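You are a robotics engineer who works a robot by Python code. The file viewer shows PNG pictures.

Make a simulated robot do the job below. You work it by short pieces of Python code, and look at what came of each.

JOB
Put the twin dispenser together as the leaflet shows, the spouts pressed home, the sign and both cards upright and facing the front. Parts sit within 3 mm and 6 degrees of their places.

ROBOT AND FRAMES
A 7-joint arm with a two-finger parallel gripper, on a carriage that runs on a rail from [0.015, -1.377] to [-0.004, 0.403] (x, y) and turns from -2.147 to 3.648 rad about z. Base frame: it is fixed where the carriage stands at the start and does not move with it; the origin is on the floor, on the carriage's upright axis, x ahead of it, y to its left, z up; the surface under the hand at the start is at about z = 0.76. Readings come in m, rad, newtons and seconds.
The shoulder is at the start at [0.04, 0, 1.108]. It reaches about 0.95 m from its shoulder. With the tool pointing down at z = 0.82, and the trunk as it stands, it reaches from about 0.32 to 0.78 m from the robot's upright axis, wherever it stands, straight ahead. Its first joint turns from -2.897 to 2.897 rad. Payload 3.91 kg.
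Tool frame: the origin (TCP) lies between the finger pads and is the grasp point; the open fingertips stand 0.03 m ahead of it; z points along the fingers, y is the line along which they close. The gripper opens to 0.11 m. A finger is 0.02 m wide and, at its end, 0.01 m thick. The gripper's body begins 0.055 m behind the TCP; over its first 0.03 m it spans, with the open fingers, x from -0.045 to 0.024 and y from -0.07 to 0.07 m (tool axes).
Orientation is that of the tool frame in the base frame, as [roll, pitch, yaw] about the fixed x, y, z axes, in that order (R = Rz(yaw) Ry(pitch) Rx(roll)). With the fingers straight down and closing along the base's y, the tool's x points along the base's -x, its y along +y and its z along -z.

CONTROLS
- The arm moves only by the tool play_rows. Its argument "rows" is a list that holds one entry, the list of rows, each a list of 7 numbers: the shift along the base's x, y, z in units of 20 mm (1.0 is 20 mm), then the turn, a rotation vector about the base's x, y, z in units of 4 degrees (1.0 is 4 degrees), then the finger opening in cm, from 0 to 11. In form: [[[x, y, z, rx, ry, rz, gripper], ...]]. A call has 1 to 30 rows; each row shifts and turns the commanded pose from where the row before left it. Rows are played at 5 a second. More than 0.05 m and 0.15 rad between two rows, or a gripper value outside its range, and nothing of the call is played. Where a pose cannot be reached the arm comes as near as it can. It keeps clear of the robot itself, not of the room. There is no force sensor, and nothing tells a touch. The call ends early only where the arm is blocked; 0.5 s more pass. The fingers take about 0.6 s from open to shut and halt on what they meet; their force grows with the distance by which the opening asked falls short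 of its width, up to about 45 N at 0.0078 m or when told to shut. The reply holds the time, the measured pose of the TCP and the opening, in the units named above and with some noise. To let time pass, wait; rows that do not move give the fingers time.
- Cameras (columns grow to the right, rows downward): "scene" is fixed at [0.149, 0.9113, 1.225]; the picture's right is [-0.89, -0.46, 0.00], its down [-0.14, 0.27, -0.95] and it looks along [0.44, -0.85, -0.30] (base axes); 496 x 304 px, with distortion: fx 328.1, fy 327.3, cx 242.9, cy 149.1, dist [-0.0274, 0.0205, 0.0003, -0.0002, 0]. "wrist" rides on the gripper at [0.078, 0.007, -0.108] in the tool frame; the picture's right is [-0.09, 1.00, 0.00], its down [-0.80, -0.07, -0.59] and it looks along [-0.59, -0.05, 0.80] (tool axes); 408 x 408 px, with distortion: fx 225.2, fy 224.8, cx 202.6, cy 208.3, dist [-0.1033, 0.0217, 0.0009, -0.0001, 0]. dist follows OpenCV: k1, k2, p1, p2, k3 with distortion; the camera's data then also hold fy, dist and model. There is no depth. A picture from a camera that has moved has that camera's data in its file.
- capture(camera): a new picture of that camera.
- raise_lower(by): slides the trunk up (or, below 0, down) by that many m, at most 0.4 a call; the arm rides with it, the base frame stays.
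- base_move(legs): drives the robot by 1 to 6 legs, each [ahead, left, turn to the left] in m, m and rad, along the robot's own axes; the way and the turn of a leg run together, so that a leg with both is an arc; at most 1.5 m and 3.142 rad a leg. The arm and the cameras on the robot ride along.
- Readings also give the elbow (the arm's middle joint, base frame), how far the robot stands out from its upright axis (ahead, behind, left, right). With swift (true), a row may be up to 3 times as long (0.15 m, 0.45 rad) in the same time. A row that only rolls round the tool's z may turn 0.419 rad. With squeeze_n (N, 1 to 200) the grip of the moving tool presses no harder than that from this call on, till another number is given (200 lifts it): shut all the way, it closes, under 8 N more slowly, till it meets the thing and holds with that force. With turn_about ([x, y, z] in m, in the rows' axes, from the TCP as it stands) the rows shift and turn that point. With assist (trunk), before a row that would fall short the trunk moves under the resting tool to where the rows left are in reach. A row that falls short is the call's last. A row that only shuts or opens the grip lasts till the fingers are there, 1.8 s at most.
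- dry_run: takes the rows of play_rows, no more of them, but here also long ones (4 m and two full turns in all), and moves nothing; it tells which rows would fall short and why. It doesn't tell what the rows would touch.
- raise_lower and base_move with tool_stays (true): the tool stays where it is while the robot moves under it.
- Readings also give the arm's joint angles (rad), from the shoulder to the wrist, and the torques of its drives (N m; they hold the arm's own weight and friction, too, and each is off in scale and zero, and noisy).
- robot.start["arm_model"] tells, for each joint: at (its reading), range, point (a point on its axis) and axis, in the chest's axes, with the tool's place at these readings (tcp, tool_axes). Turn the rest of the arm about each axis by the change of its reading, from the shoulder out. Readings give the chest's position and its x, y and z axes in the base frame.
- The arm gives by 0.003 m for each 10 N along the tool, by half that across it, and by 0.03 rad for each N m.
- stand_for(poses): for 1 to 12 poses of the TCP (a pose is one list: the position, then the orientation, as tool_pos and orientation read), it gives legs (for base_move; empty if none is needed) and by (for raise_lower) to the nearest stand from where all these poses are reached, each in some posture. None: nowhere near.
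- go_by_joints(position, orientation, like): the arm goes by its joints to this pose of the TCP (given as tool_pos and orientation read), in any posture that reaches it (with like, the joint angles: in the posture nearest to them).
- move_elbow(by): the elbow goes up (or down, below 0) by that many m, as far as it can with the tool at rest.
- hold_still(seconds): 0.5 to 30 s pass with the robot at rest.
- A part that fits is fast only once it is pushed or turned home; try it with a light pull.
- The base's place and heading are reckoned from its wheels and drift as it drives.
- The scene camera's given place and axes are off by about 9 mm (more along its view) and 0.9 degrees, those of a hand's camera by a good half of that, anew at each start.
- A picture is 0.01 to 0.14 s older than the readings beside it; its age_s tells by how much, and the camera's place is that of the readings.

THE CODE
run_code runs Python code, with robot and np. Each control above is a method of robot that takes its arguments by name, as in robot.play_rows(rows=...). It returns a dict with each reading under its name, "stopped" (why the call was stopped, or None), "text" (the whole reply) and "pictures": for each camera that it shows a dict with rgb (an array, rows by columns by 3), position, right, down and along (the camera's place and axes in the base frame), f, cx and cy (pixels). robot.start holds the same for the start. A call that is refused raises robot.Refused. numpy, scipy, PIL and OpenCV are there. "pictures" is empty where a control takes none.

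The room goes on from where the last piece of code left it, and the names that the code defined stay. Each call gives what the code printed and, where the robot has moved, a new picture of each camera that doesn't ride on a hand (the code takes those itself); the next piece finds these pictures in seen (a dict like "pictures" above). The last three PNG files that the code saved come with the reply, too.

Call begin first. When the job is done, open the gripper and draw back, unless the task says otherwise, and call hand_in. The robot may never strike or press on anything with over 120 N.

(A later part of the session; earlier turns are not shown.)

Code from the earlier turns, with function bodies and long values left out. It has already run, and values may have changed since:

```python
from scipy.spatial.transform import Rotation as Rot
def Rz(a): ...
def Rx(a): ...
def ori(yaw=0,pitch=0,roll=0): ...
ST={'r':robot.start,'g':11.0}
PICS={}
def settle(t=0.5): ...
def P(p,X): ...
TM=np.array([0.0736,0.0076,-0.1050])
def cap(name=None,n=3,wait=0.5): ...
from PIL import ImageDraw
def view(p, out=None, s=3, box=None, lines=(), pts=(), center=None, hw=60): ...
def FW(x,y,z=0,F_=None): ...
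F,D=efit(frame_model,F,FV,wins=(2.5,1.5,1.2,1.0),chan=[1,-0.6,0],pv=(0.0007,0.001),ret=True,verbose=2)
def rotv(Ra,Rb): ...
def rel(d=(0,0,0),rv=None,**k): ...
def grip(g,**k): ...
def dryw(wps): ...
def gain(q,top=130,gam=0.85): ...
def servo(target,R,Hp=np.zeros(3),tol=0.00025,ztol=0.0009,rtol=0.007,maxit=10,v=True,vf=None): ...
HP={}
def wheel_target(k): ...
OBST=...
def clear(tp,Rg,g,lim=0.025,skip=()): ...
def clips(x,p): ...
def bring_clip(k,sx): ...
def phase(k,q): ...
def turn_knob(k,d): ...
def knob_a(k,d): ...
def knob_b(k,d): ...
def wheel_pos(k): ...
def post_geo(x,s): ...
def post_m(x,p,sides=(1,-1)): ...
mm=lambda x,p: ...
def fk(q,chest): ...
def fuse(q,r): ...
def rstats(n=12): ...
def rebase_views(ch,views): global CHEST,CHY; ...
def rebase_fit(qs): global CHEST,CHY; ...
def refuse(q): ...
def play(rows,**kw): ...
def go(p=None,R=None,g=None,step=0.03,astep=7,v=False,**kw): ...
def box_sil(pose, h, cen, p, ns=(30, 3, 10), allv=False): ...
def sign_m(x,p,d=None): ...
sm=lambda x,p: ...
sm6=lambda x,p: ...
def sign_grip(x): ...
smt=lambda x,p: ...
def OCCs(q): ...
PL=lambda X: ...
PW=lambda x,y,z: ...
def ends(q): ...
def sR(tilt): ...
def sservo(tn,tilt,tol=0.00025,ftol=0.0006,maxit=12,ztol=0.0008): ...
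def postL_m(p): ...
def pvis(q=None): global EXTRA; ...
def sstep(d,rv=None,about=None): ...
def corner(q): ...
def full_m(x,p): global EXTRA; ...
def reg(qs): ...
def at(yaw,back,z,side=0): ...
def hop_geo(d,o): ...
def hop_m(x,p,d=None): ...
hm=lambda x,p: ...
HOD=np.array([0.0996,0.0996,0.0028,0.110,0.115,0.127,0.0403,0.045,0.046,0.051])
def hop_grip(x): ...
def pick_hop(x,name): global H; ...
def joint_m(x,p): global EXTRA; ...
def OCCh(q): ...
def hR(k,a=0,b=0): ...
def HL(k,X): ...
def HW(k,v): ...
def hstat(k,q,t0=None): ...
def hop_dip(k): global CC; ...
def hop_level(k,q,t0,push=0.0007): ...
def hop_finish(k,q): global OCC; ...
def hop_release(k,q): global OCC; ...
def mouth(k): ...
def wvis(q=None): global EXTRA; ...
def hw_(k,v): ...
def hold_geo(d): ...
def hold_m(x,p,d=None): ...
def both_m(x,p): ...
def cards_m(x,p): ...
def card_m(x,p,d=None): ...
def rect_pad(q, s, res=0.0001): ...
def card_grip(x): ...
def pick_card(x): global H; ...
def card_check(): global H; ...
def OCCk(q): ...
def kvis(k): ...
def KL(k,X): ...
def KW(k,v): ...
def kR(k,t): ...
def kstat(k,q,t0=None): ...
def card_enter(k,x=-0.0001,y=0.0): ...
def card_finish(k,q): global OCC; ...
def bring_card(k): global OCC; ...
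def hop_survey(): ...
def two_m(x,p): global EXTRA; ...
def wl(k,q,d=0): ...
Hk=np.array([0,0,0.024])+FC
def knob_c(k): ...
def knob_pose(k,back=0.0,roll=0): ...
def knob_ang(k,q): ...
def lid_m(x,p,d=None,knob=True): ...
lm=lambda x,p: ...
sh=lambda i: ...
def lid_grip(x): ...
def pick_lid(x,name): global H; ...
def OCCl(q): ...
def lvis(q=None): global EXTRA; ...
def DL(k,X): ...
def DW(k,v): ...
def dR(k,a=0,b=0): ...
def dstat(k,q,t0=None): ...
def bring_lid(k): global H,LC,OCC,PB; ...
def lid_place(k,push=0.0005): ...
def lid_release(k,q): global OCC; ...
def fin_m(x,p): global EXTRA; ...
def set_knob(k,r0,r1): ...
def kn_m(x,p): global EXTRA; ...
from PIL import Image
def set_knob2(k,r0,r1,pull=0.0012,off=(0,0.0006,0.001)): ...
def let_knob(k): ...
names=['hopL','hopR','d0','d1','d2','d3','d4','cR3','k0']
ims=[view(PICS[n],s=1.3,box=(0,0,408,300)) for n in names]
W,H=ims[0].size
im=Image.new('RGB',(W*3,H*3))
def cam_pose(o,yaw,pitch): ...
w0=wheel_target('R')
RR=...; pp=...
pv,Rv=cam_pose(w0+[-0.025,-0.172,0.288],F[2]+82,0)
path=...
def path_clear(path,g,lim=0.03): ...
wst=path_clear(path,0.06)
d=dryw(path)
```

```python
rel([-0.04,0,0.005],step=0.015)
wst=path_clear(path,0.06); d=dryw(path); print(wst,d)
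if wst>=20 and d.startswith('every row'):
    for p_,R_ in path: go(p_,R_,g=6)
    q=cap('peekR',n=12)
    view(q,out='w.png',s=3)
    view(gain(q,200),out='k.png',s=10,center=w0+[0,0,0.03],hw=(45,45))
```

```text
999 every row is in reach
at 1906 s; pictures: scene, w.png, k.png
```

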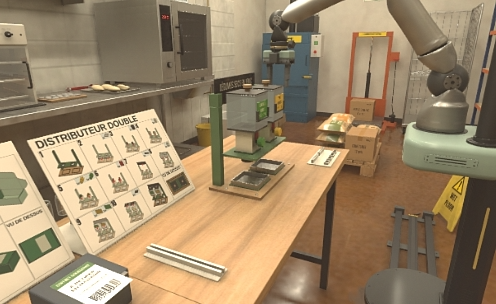

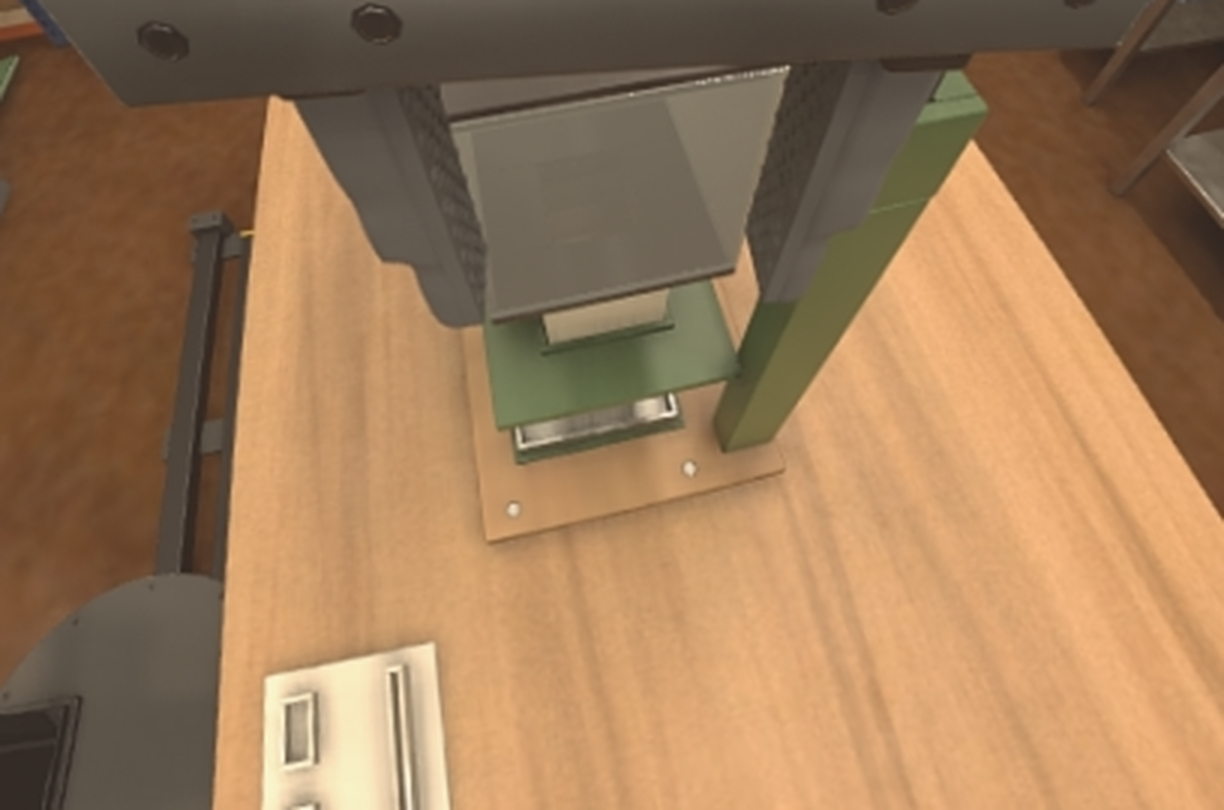

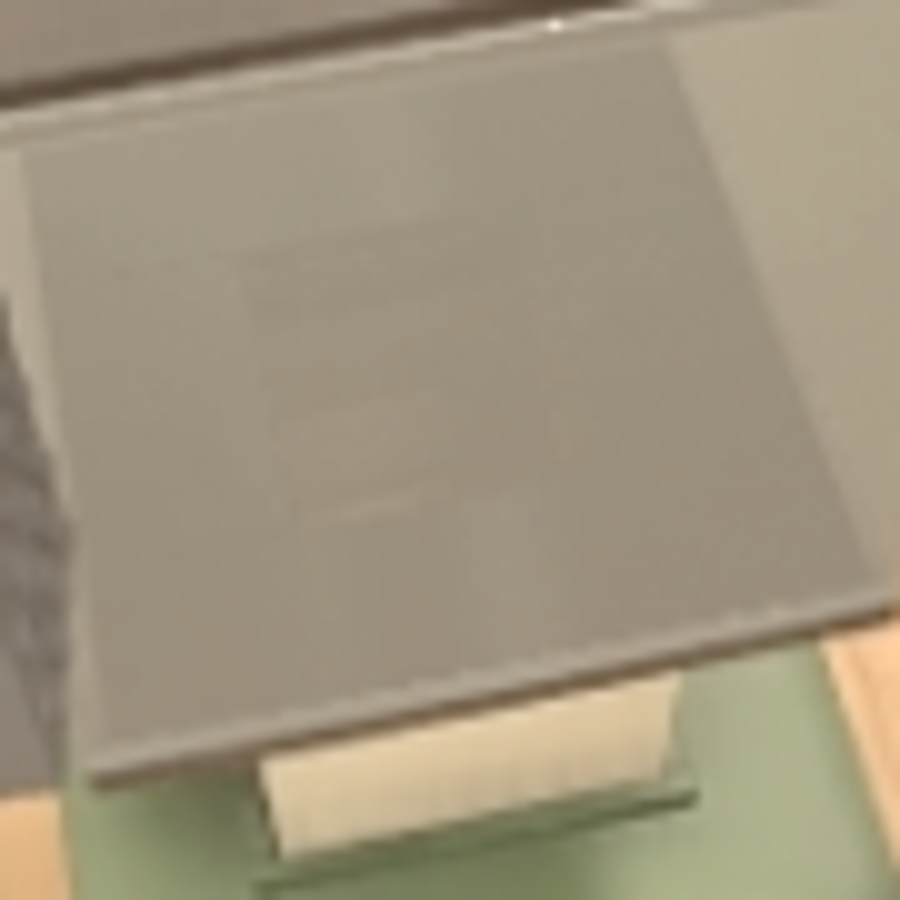

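```python
def capf(n=60):
    q=cap(n=3); acc=np.mean([robot.capture(camera='wrist')['pictures']['wrist']['rgb'].astype(float) for _ in range(n)],0); q['f32']=acc; return q
def peek_img(q,k,phis,s=20,hw=22):
    w=wheel_target(k); u,v=P(q,[w+[0,0,0.03]])[0]; u=int(u);v=int(v); box=(u-hw,v-hw-4,u+hw,v+hw-4)
    a=q['f32'][box[1]:box[3],box[0]:box[2]]
    yy,xx=np.mgrid[:a.shape[0],:a.shape[1]]; A=np.stack([np.ones(xx.size),xx.ravel(),yy.ravel()],1)
    b=a.reshape(-1,3); d=(b-A@np.linalg.lstsq(A,b,rcond=None)[0]).reshape(a.shape)
    im0=Image.fromarray(np.clip(128+d*22,0,255).astype(np.uint8)).resize((2*hw*s,2*hw*s),Image.BICUBIC).rotate(180)
    dr=ImageDraw.Draw(im0); T=lambda uv:[((box[2]-u-.5)*s-.5,(box[3]-v-.5)*s-.5) for u,v in uv]; Rf=Rz(F[2])
    hc=OBST['hop'+k][0].copy(); hc[2]=1.0217-0.0585+0.005
    dr.line(T(P(q,[hc+Rf@[x*0.02015,y*0.0225,0] for x,y in[(1,1),(1,-1),(-1,-1),(-1,1),(1,1)]])),fill='white')
    for ph,col,xs in zip(phis,['cyan','magenta'],[(-0.036,-0.021),(0.021,0.036)]):
        for j in range(4):
            Q=Rx(ph%60+60*j-60*(j==3))
            for sg in(1,-1): dr.line(T(P(q,[w+Rf@Q@[x,0.022,sg*0.00125] for x in xs])),fill=col)
            dr.text(T(P(q,[w+Rf@Q@[xs[0] if xs[0]<0 else xs[1],0.022,0]]))[0],'%d'%(ph%60+60*j-60*(j==3)),fill=col)
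    return im0
qp=capf(80); peek_img(qp,'R',(13.6,-16.4)).save('k.png')
```

```text
at 1907 s; pictures: scene, k.png
```

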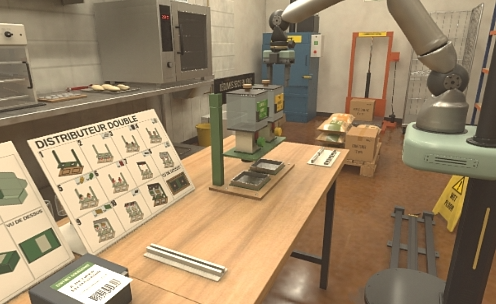

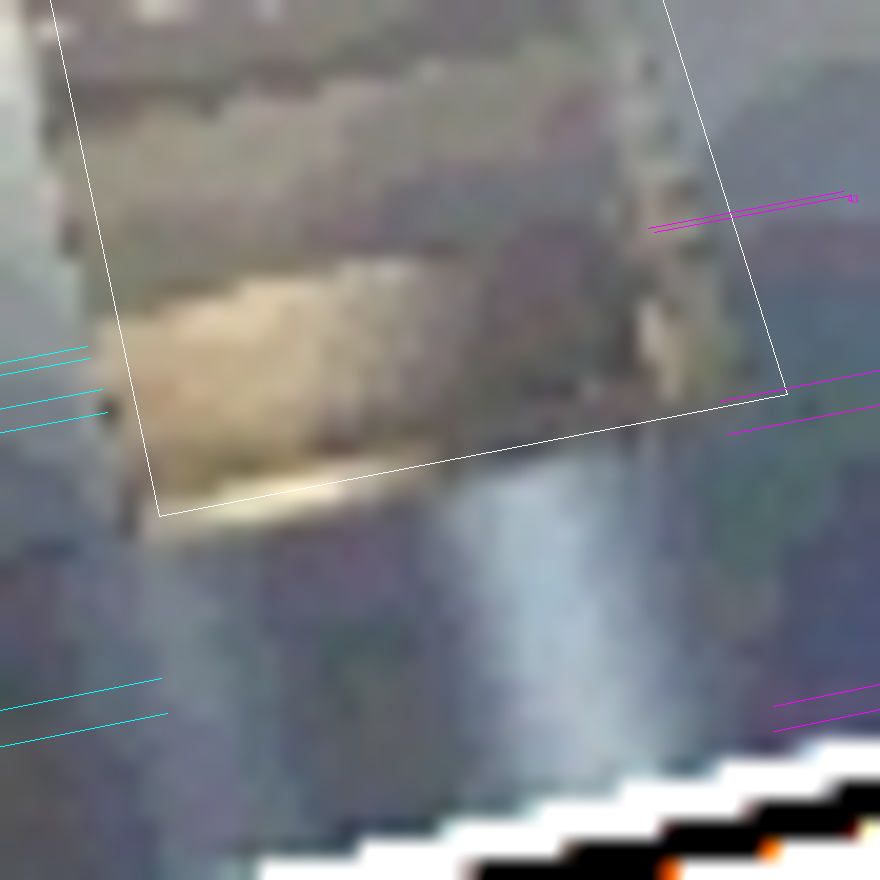

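```python
wL=wheel_target('L')
pvL,RvL=cam_pose(wL+[-0.025,-0.20,0.345],F[2]+82,0)
pathL=[(np.r_[ST['p'][:2],pvL[2]+0.01],RvL),(pvL,RvL)]
wst=path_clear(pathL,0.06,0.04); d=dryw(pathL); print(pvL,wst,d)
if wst>=20 and d.startswith('every row'):
    for p_,R_ in pathL: go(p_,R_,g=6)
    qL=capf(100); view(qL,out='w.png',s=3); peek_img(qL,'L',(-1,29),hw=18,s=24).save('k.png')
```

```text
[ 0.6026 -0.1442  1.1604] 25 every row is in reach
at 1910 s; pictures: scene, w.png, k.png
```

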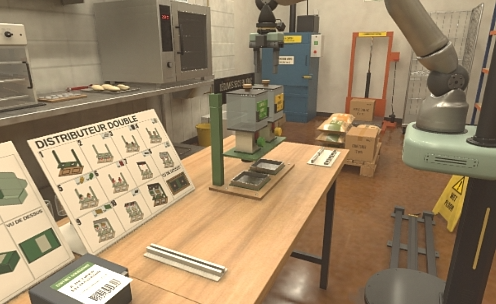

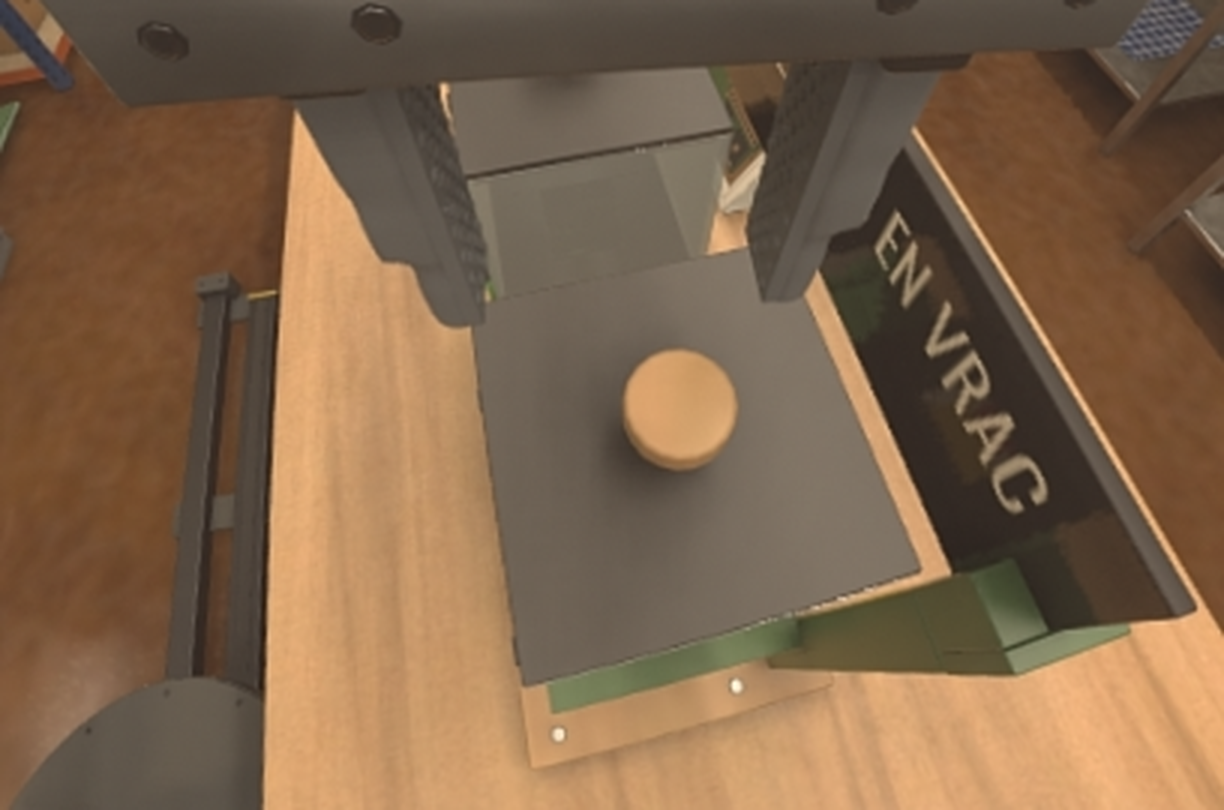

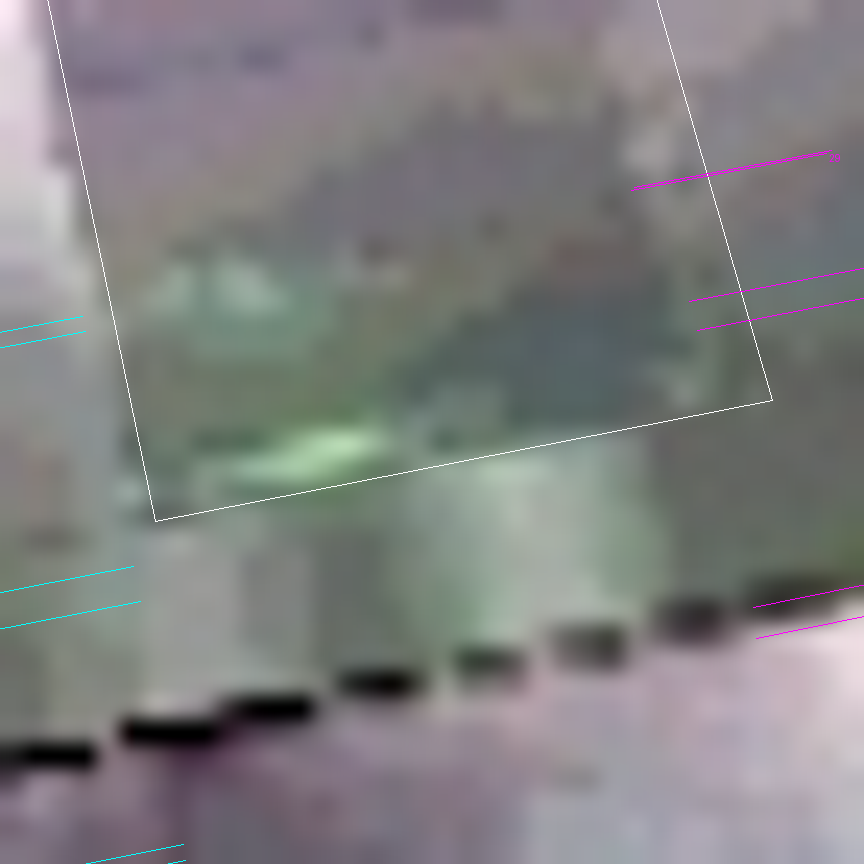

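```python
pL,RL=knob_pose('L',0.06,0)
pathB=[(ST['p']+[0,0,0.03],ST['R']),(np.array([0.47,-0.16,1.19]),ori(F[2]+60,5)),(np.array([0.44,-0.08,1.08]),ori(F[2]+10,25)),(pL+[-0.02,0,0.02],RL),(pL,RL)]
wst=path_clear(pathB,0.06,0.04); d=dryw(pathB); print(wst,d)
if wst>=20 and d.startswith('every row'):
    for p_,R_ in pathB: go(p_,R_,g=7)
    go(*knob_pose('L',0.025,0),step=0.01)
    q=cap('kL_before',n=10); knob_ang('L',q).save('k.png'); view(q,out='w.png',s=3)
```

```text
29 every row is in reach
L centre [-0.1   0.57] r 15.54 {8: (0.102, -13.9), 10: (0.106, -15.0), 12: (0.134, -3.0), 14: (0.047, 9.8), 16: (0.043, 1.6), 18: (0.047, -1.4), 20: (0.04, -1.2)}
at 1919 s; pictures: scene, k.png, w.png
```

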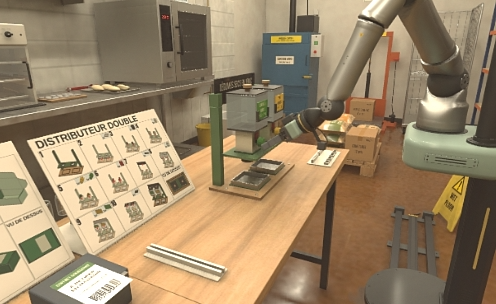

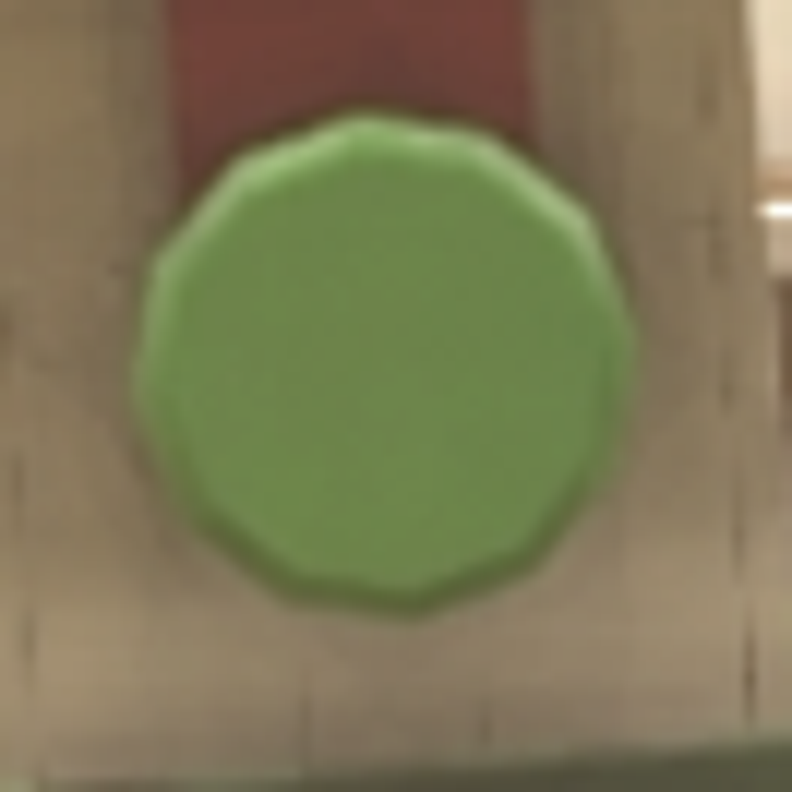

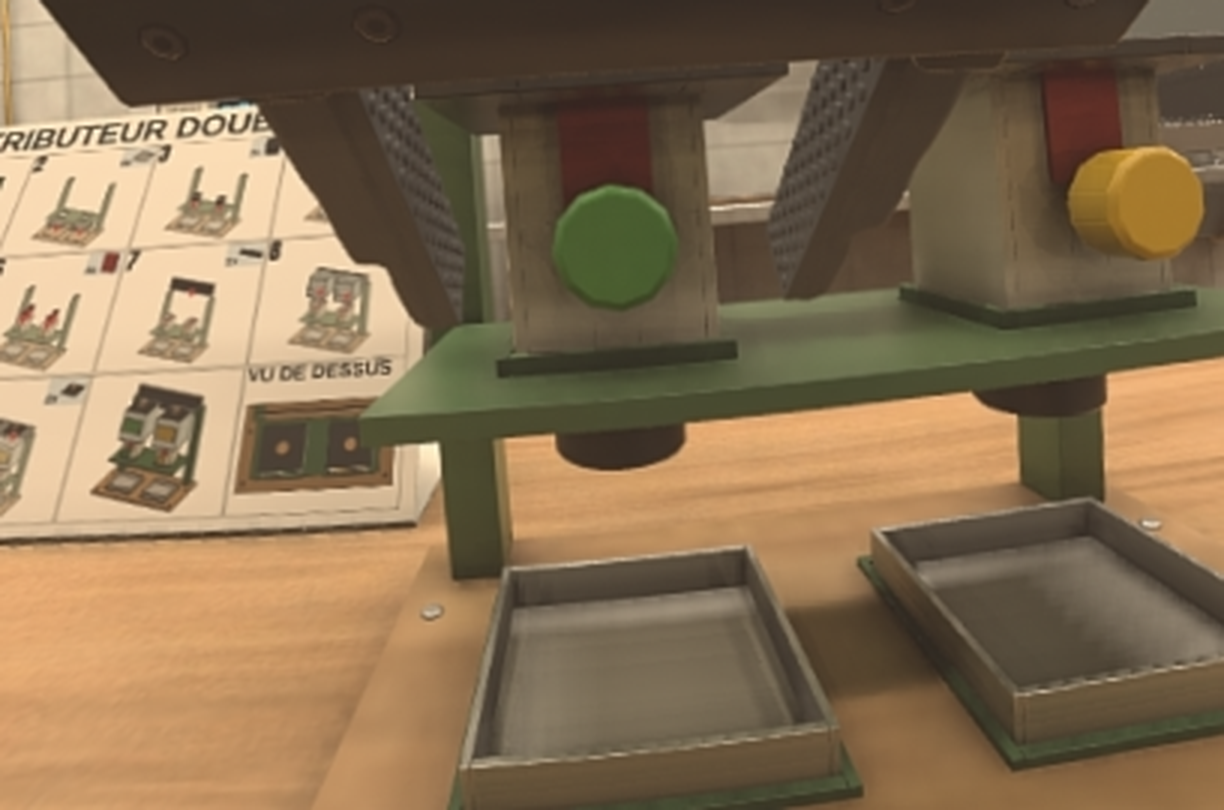

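```python
def knob_multi(k,offs=((0,0,0),(0.001,0.0007,0.0007),(-0.001,-0.0007,0.0003),(0.003,0.0003,-0.0007))):
    p,Rg=knob_pose(k,0.025,0)
    for o in offs:
        go(p+np.array(o),Rg); q=cap(n=12); im=knob_ang(k,q)
    return im
knob_multi('L'); settle(20); print('after 20 s'); knob_multi('L').save('k.png')
for n in ['knobL0','knobL1']: print(n); knob_ang('L',PICS[n])
```

```text
L centre [-0.06  0.57] r 15.51 {8: (0.115, -12.6), 10: (0.114, -13.9), 12: (0.14, -2.8), 14: (0.046, 8.4), 16: (0.045, 3.8), 18: (0.018, -0.6), 20: (0.02, -5.1)}
L centre [-0.18  0.45] r 15.45 {8: (0.143, -16.7), 10: (0.179, -14.7), 12: (0.117, -4.2), 14: (0.057, 10.6), 16: (0.038, 3.5), 18: (0.017, 1.0), 20: (0.028, -8.7)}
L centre [-0.28  0.42] r 15.52 {8: (0.094, -12.6), 10: (0.134, -14.7), 12: (0.136, -1.8), 14: (0.026, 6.0), 16: (0.057, 4.1), 18: (0.051, 1.3), 20: (0.017, -4.5)}
L centre [0.29 0.35] r 15.48 {8: (0.13, -12.0), 10: (0.088, -12.2), 12: (0.148, -1.5), 14: (0.076, 7.3), 16: (0.058, 4.3), 18: (0.015, 1.3), 20: (0.018, -7.6)}
after 20 s
L centre [-0.36  0.61] r 15.49 {8: (0.099, -13.1), 10: (0.11, -13.7), 12: (0.149, -3.3), 14: (0.051, 8.9), 16: (0.058, 4.2), 18: (0.034, 2.5), 20: (0.015, 3.7)}
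L centre [0.55 0.62] r 15.51 {8: (0.15, -12.6), 10: (0.109, -11.2), 12: (0.187, -2.4), 14: (0.07, 6.1), 16: (0.067, 2.7), 18: (0.026, 1.7), 20: (0.027, -3.6)}
L centre [ 0.26 -0.25] r 15.56 {8: (0.111, -15.3), 10: (0.129, -13.1), 12: (0.18, -3.9), 14: (0.029, -11.8), 16: (0.046, 2.3), 18: (0.041, 1.9), 20: (0.029, -1.6)}
L centre [0.16 0.5 ] r 15.54 {8: (0.133, -14.5), 10: (0.083, -13.6), 12: (0.177, -1.9), 14: (0.04, 5.6), 16: (0.016, 2.2), 18: (0.03, -6.5), 20: (0.04, -6.2)}
knobL0
L centre [0.14 0.07] r 15.46 {8: (0.069, -11.5), 10: (0.055, -15.9), 12: (0.253, 15.0), 14: (0.012, 9.0), 16: (0.022, -3.4), 18: (0.035, -3.0), 20: (0.026, -3.8)}
knobL1
L centre [0.   0.66] r 15.49 {8: (0.067, -13.3), 10: (0.072, -14.1), 12: (0.24, 14.9), 14: (0.006, -2.2), 16: (0.036, -1.1), 18: (0.03, -0.7), 20: (0.014, -1.4)}
at 1947 s; pictures: scene, k.png
```

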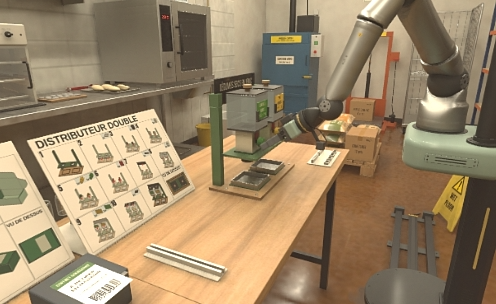

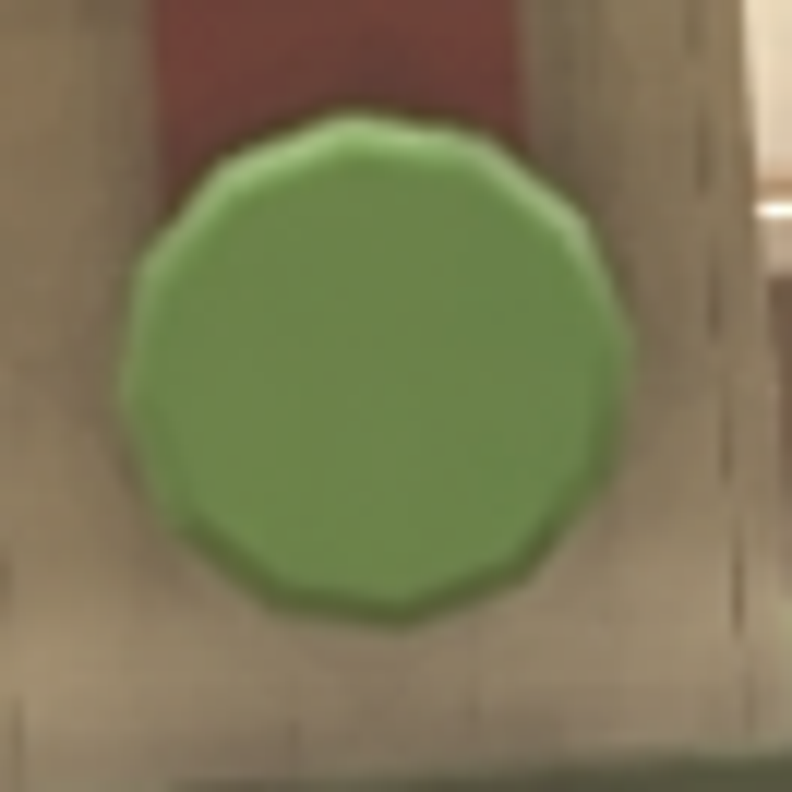

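```python
rel([-0.03,0,0.005],step=0.015)
pR_,RR_=knob_pose('R',0.055,0); print(path_clear([(pR_,RR_)],0.07,0.05))
go(pR_,RR_); go(*knob_pose('R',0.025,0),step=0.012); q=cap(n=10); knob_ang('R',q)
q0,q1=set_knob2('R',-1,15,pull=0.0,off=(0,0,0.0005))
a=view(q0,s=3,box=(100,80,320,260)); b=view(q1,s=3,box=(100,80,320,260))
im=Image.new('RGB',(a.width*2,a.height)); im.paste(a,(0,0)); im.paste(b,(a.width,0)); im.save('w.png')
print('grip point off',np.round((q1['tp']+q1['tR']@Hk-knob_c('R'))*1000,2))
knob_ang('R',q1).save('k.png')
```

```text
32
R centre [0.43 2.39] r 15.05 {8: (0.098, -20.1), 10: (0.052, 2.0), 12: (0.113, 13.6), 14: (0.021, 3.1), 16: (0.067, -9.7), 18: (0.055, -8.0), 20: (0.014, 1.9)}
[(9, 'tips', 'hR'), (15, 'tips', 'shelf'), (18, 'fing', 'hopR'), (19, 'tips', 'hopR')] every row is in reach
  servo 0 [ 1.94 -1.85  1.83] [-0.14 -0.2  -0.07]
  servo 4 [ 0.23 -0.68  0.44] [-0.12 -0.22 -0.13]
grip 0.0308
g 0.0307 rolled [15.9  0.1 -0.2] [0.1 0.3 0.9]
grip point off [-0.12  0.94  0.99]
R centre [0.59 1.74] r 14.52 {8: (0.036, -16.8), 10: (0.088, 12.9), 12: (0.097, 1.7), 14: (0.121, 9.3), 16: (0.056, 0.5), 18: (0.044, 4.3), 20: (0.036, -3.1)}
at 1965 s; pictures: scene, w.png, k.png
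```

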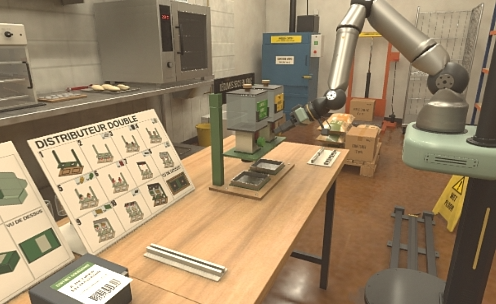

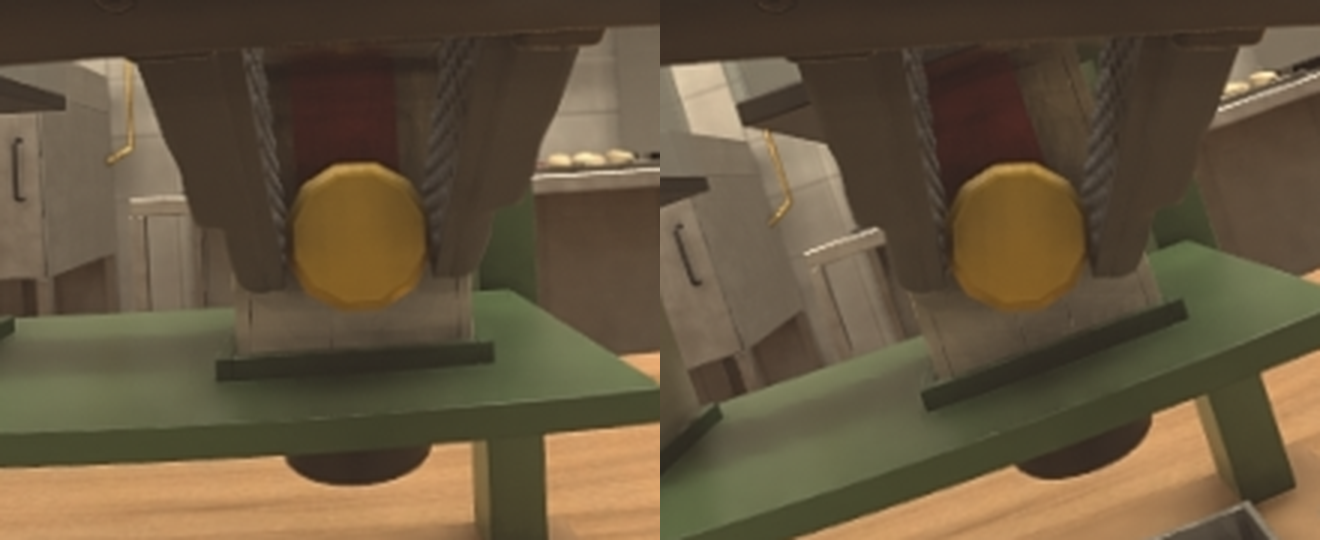

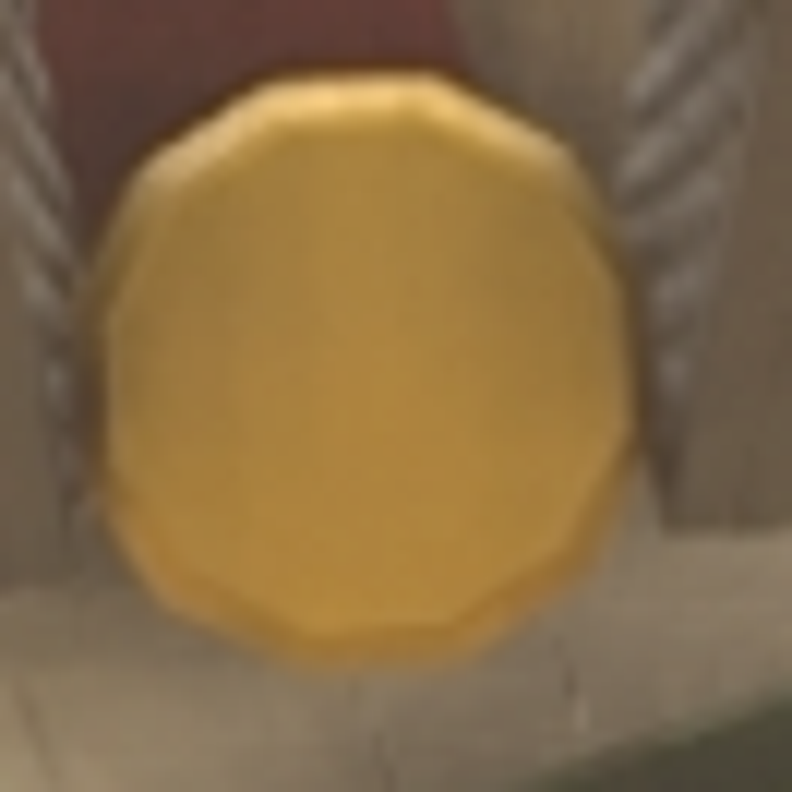

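```python
rel([0,-0.0003,-0.0008]); q=cap(n=5)
print('vs gripped',np.round((q['tp']+q['tR']@Hk-q0['tp']-q0['tR']@Hk)*1000,2))
grip(3.5); settle(0.8); qa=cap(n=8); ia=knob_ang('R',qa)
q,im=let_knob('R'); 
ims=Image.new('RGB',(1584,792)); ims.paste(ia,(0,0)); ims.paste(im,(792,0)); ims.save('k.png'); view(q,out='w.png',s=3)
```

```text
vs gripped [0.09 0.59 1.57]
R centre [0.06 2.34] r 14.43 {8: (0.066, 12.9), 10: (0.086, 6.4), 12: (0.162, 10.4), 14: (0.044, 12.7), 16: (0.104, 0.3), 18: (0.02, -5.4), 20: (0.042, 5.3)}
R centre [-0.01  2.13] r 15.1 {8: (0.069, -19.8), 10: (0.056, 0.7), 12: (0.196, 7.2), 14: (0.019, -10.3), 16: (0.057, 10.6), 18: (0.018, 5.2), 20: (0.059, 1.8)}
at 1974 s; pictures: scene, k.png, w.png
```

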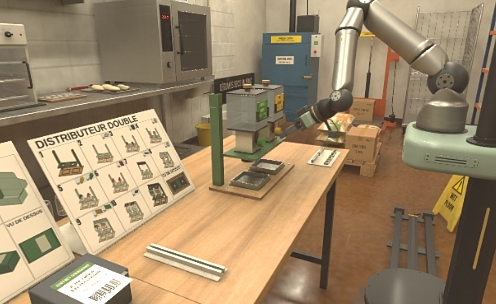

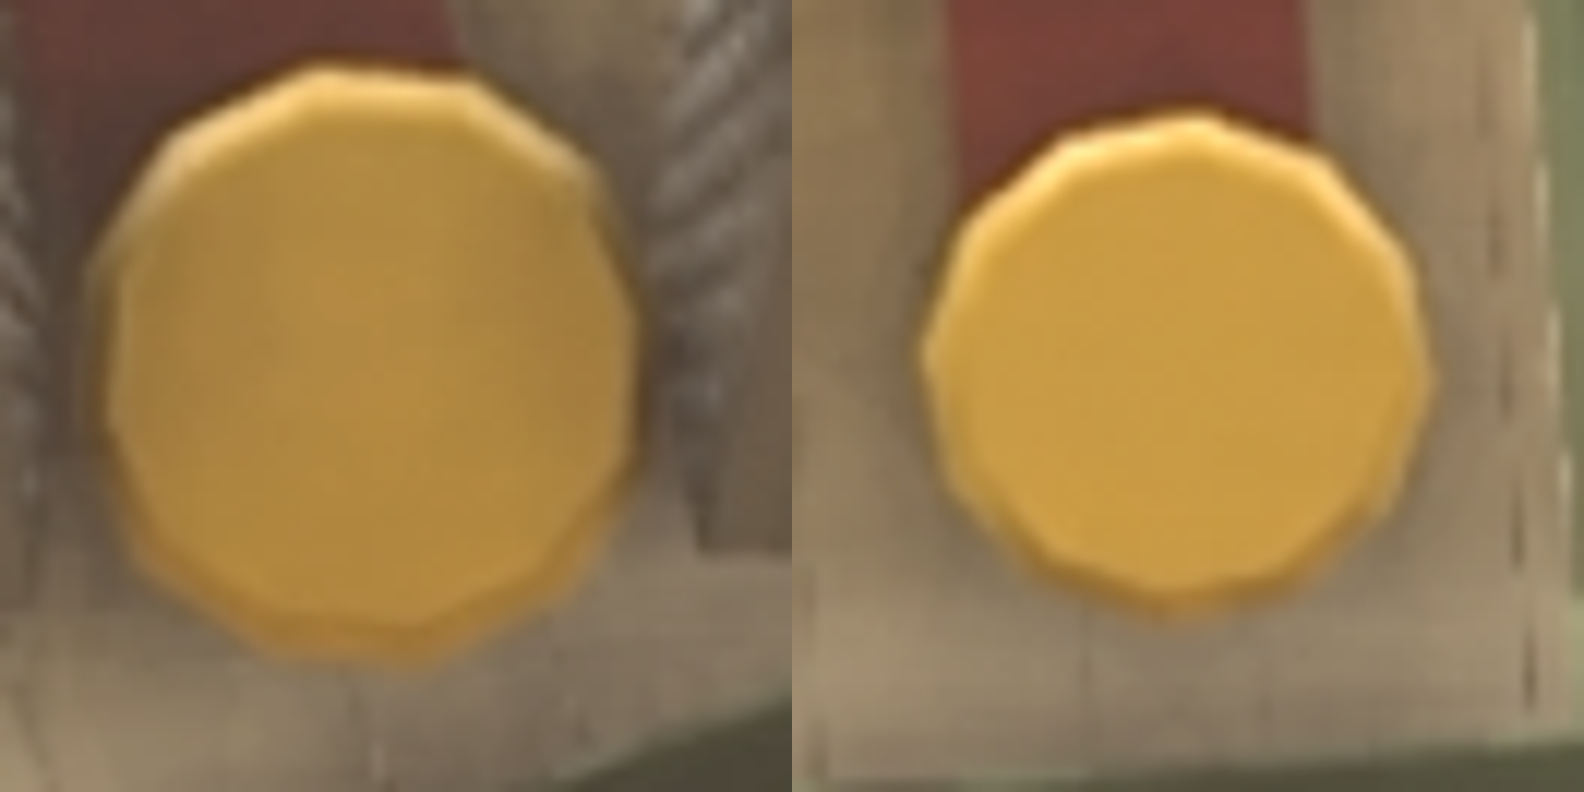

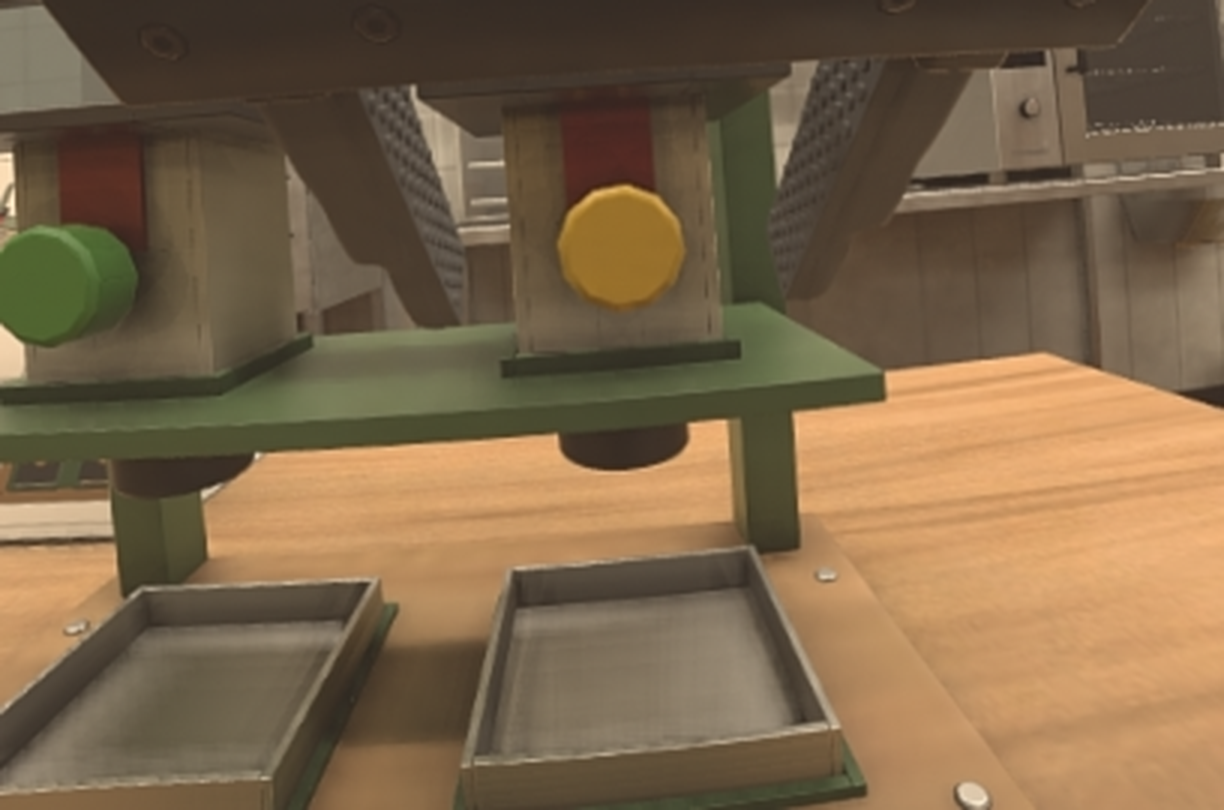

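```python
def ycent(q):
    a=q['rgb'].astype(float); u,v=P(q,[knob_c('R')+[-0.006,0,0]])[0]; u=int(u);v=int(v); b=a[v-32:v+33,u-32:u+33]
    s=(b[...,1]-b[...,2])/(b[...,1]+1); m=np.clip((s-0.38)/0.12,0,1); yy,xx=np.mgrid[v-32:v+33,u-32:u+33]
    return np.array([(m*xx).sum(),(m*yy).sum()])/m.sum(),m.sum()
for n in ['kg0R','kg1R']: print(n,ycent(PICS[n]))
print('open',ycent(qa))
ug=ycent(PICS['kg1R'])[0][0]
r0=-7.8
p0,R0_=knob_pose('R',0.025,r0); p1,_=knob_pose('R',0,r0)
go(p0,R0_,g=4.2,step=0.012); go(p1,R0_,step=0.008)
q=servo(knob_c('R')+[0,-0.0003,0.0005],R0_,Hk,tol=0.0005,vf=lambda:cap(),maxit=4)
for i in range(3):
    q=cap(n=5); c,ar=ycent(q); print(c,ar,'knob minus grip centre (px)',round(c[0]-ug,2), np.round((q['tp']+q['tR']@Hk-knob_c('R'))*1000,2))
# px per mm along +y
print(P(q,[knob_c('R')+[-0.006,0.001,0]])-P(q,[knob_c('R')+[-0.006,0,0]]))
view(q,s=4,box=(100,80,320,260),out='w.png')
```

```text
kg0R (array([199.9485, 180.1686]), np.float64(1736.1408221954355))
kg1R (array([200.0889, 180.0177]), np.float64(1725.3948644143136))
open (array([199.6796, 182.7346]), np.float64(1750.3911178279177))
  servo 0 [ 1.51 -1.38  1.46] [ 0.03 -0.03 -0.03]
  servo 1 [-0.32  0.06  0.2 ] [ 0.04  0.01 -0.11]
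[201.0427 182.4343] 1846.8235966631908 knob minus grip centre (px) 0.95 [ 0.32 -0.35  0.3 ]
[201.0472 182.4549] 1852.1427621184853 knob minus grip centre (px) 0.96 [ 0.32 -0.35  0.3 ]
[200.9888 182.4457] 1847.164050175834 knob minus grip centre (px) 0.9 [ 0.32 -0.35  0.3 ]
[[1.5868 0.1007]]
at 1979 s; pictures: scene, w.png
```

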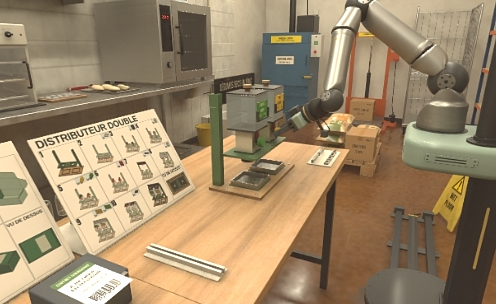

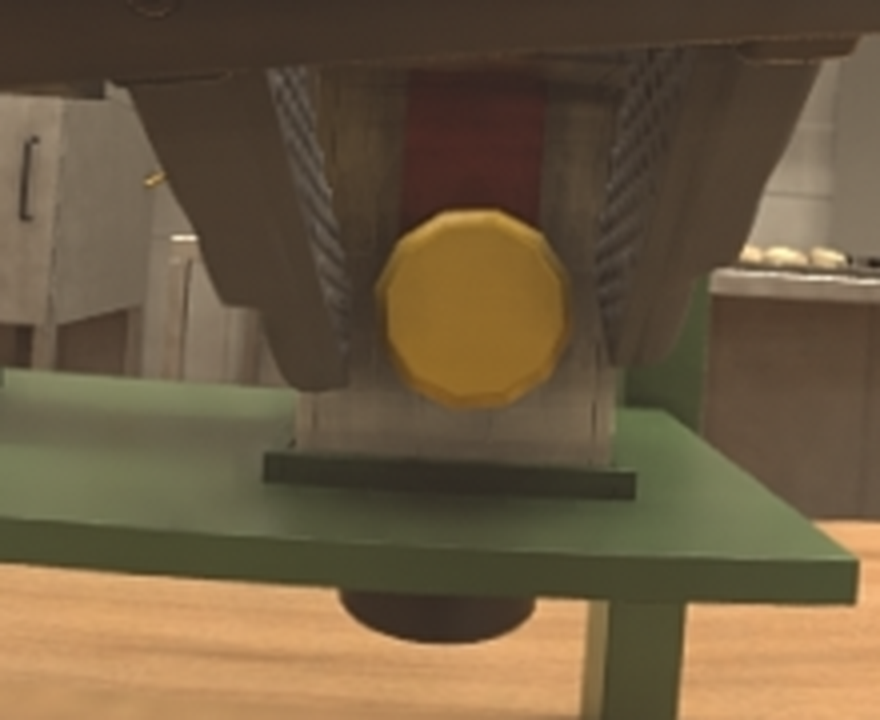

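```python
print('grip',grip(0,squeeze_n=5)); settle(0.6); q0=cap(n=5); c0=ST['p']+ST['R']@Hk; ax=Rz(F[2])@[1,0,0]
for i in range(3):
    Rn=Rot.from_rotvec(ax*np.radians(-5.5/3)).as_matrix()@ST['R']; go(c0-Rn@Hk,Rn)
q1=cap(n=5); dd=(q1['tp']+q1['tR']@Hk-q0['tp']-q0['tR']@Hk)*1000
print('g',q1['g'],'rolled',np.round(np.degrees(rotv(q1['tR'],q0['tR'])),1),np.round(dd,2))
if dd[1]>0.6:
    rel([0,-(dd[1]-0.3)/1000,0]); q1=cap(n=5); print(np.round((q1['tp']+q1['tR']@Hk-q0['tp']-q0['tR']@Hk)*1000,2))
q,im=let_knob('R'); im=knob_multi('R'); im.save('k.png'); view(q,out='w.png',s=3)
```

```text
grip 0.0306
g 0.0306 rolled [-5.4  0.1 -0.1] [-0.37  0.11 -0.03]
R centre [-0.23  1.57] r 15.15 {8: (0.074, 21.5), 10: (0.015, -2.7), 12: (0.217, 2.7), 14: (0.017, 7.1), 16: (0.027, 8.2), 18: (0.002, 9.0), 20: (0.034, 0.1)}
R centre [-0.22  1.53] r 15.15 {8: (0.079, 22.4), 10: (0.02, -5.8), 12: (0.217, 2.7), 14: (0.011, 3.0), 16: (0.025, 9.6), 18: (0.021, -8.7), 20: (0.025, 1.2)}
R centre [-0.39  2.54] r 15.08 {8: (0.098, -10.2), 10: (0.031, 16.7), 12: (0.171, 5.1), 14: (0.042, 9.1), 16: (0.056, 2.0), 18: (0.038, 0.3), 20: (0.007, -5.6)}
R centre [-0.18  2.46] r 15.15 {8: (0.096, -18.9), 10: (0.032, -16.5), 12: (0.213, 3.3), 14: (0.042, 4.3), 16: (0.016, 5.2), 18: (0.034, -6.1), 20: (0.025, -5.6)}
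R centre [-0.64  1.66] r 15.04 {8: (0.117, -11.2), 10: (0.036, 18.0), 12: (0.173, 5.0), 14: (0.025, 8.9), 16: (0.037, 1.2), 18: (0.046, 0.0), 20: (0.018, -5.2)}
at 1994 s; pictures: scene, k.png, w.png
```

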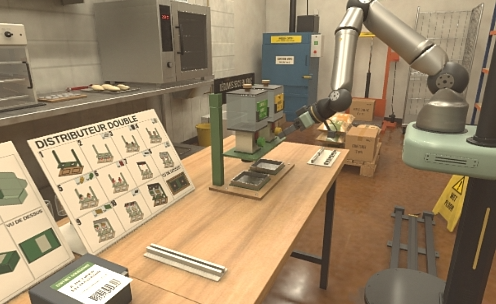

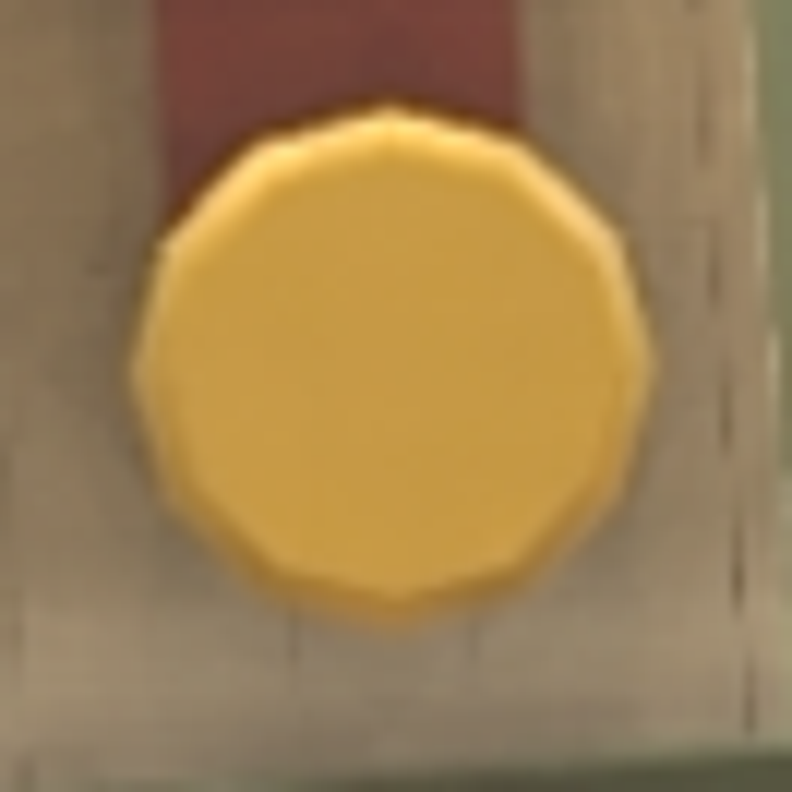

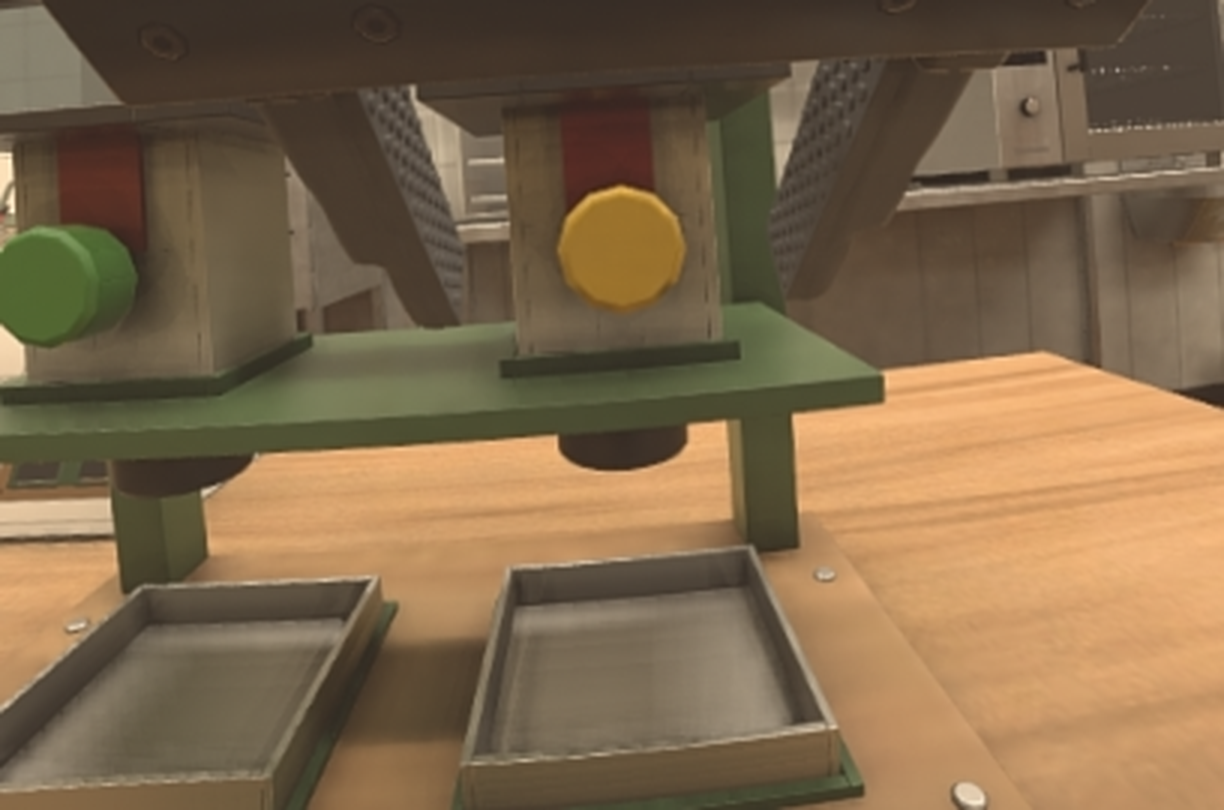

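```python
import types
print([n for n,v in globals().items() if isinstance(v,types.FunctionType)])
rel([-0.04,0,0.005],step=0.015)
pS,RS=FW(-0.115,-0.16,0.96),ori(F[2]+60,25)
pth=[(np.array([0.46,-0.22,0.96]),ori(F[2]+30,35)),(pS,RS)]
wst=path_clear(pth,0.07,0.05); d=dryw(pth); print(wst,d)
if wst>=20 and d.startswith('every row'):
    for p_,R_ in pth: go(p_,R_,g=7)
    q=cap('sideR',n=10); view(q,out='w.png',s=3)
    w=wheel_target('R'); Rf=Rz(F[2]); an=np.radians(np.arange(0,361,30))
    ring=lambda x,r:[w+Rf@[x,r*np.cos(a),r*np.sin(a)] for a in an]
    hb=[w+Rf@[x,y,z] for x,y,z in[(-.03,-.03,.042),(-.03,-.03,-.0353),(-.03,.03,-.0353),(-.03,.03,.042)]]
    view(gain(q,200),out='k.png',s=8,center=w+[-0.04,0,0],hw=(60,50),lines=[(ring(-0.0595,0.0158),'cyan'),(ring(-0.042,0.0158),'magenta'),(hb,'lime')])
```

```text
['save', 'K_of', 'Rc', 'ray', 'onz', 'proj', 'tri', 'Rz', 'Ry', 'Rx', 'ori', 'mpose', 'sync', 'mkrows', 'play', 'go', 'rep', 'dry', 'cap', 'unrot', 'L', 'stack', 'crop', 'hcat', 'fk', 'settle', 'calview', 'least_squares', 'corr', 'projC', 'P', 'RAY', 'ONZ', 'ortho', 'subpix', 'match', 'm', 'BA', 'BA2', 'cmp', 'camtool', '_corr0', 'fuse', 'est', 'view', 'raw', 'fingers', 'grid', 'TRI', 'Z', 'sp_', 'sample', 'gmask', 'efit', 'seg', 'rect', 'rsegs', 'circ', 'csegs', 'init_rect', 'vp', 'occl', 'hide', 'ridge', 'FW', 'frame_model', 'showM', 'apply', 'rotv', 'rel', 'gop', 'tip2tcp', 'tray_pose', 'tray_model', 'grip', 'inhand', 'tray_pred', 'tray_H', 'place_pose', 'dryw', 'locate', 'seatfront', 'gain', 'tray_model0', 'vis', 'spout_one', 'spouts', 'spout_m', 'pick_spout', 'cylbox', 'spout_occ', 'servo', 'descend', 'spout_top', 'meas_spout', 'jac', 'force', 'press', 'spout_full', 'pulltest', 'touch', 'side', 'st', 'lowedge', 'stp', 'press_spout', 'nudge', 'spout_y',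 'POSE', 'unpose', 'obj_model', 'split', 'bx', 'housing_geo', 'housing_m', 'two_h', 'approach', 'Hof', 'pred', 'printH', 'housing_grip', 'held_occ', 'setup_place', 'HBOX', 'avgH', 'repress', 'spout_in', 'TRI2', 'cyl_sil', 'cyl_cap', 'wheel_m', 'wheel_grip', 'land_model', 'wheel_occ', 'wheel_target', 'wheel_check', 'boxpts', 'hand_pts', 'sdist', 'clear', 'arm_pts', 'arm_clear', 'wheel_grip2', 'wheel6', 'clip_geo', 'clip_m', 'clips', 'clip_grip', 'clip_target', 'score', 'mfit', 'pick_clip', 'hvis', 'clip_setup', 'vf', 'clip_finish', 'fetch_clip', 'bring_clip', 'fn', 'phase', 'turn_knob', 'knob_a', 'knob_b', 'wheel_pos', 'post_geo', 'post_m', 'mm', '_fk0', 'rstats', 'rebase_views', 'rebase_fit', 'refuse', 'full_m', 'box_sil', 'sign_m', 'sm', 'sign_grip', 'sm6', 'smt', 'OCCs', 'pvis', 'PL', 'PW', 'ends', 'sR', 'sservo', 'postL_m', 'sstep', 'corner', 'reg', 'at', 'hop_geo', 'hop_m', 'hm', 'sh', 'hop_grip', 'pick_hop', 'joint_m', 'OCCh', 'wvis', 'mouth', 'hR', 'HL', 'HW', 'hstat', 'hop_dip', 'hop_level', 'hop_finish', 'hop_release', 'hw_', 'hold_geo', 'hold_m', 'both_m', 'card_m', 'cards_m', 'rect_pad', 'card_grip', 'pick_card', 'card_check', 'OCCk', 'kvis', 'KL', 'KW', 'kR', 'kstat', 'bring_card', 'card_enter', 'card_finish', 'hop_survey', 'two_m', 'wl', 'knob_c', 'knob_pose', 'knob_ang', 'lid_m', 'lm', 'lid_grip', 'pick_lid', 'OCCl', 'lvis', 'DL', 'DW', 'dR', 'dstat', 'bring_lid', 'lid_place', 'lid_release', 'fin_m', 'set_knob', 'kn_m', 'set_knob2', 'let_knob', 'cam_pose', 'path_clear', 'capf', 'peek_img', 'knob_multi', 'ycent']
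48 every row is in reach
at 1999 s; pictures: scene, w.png, k.png
```

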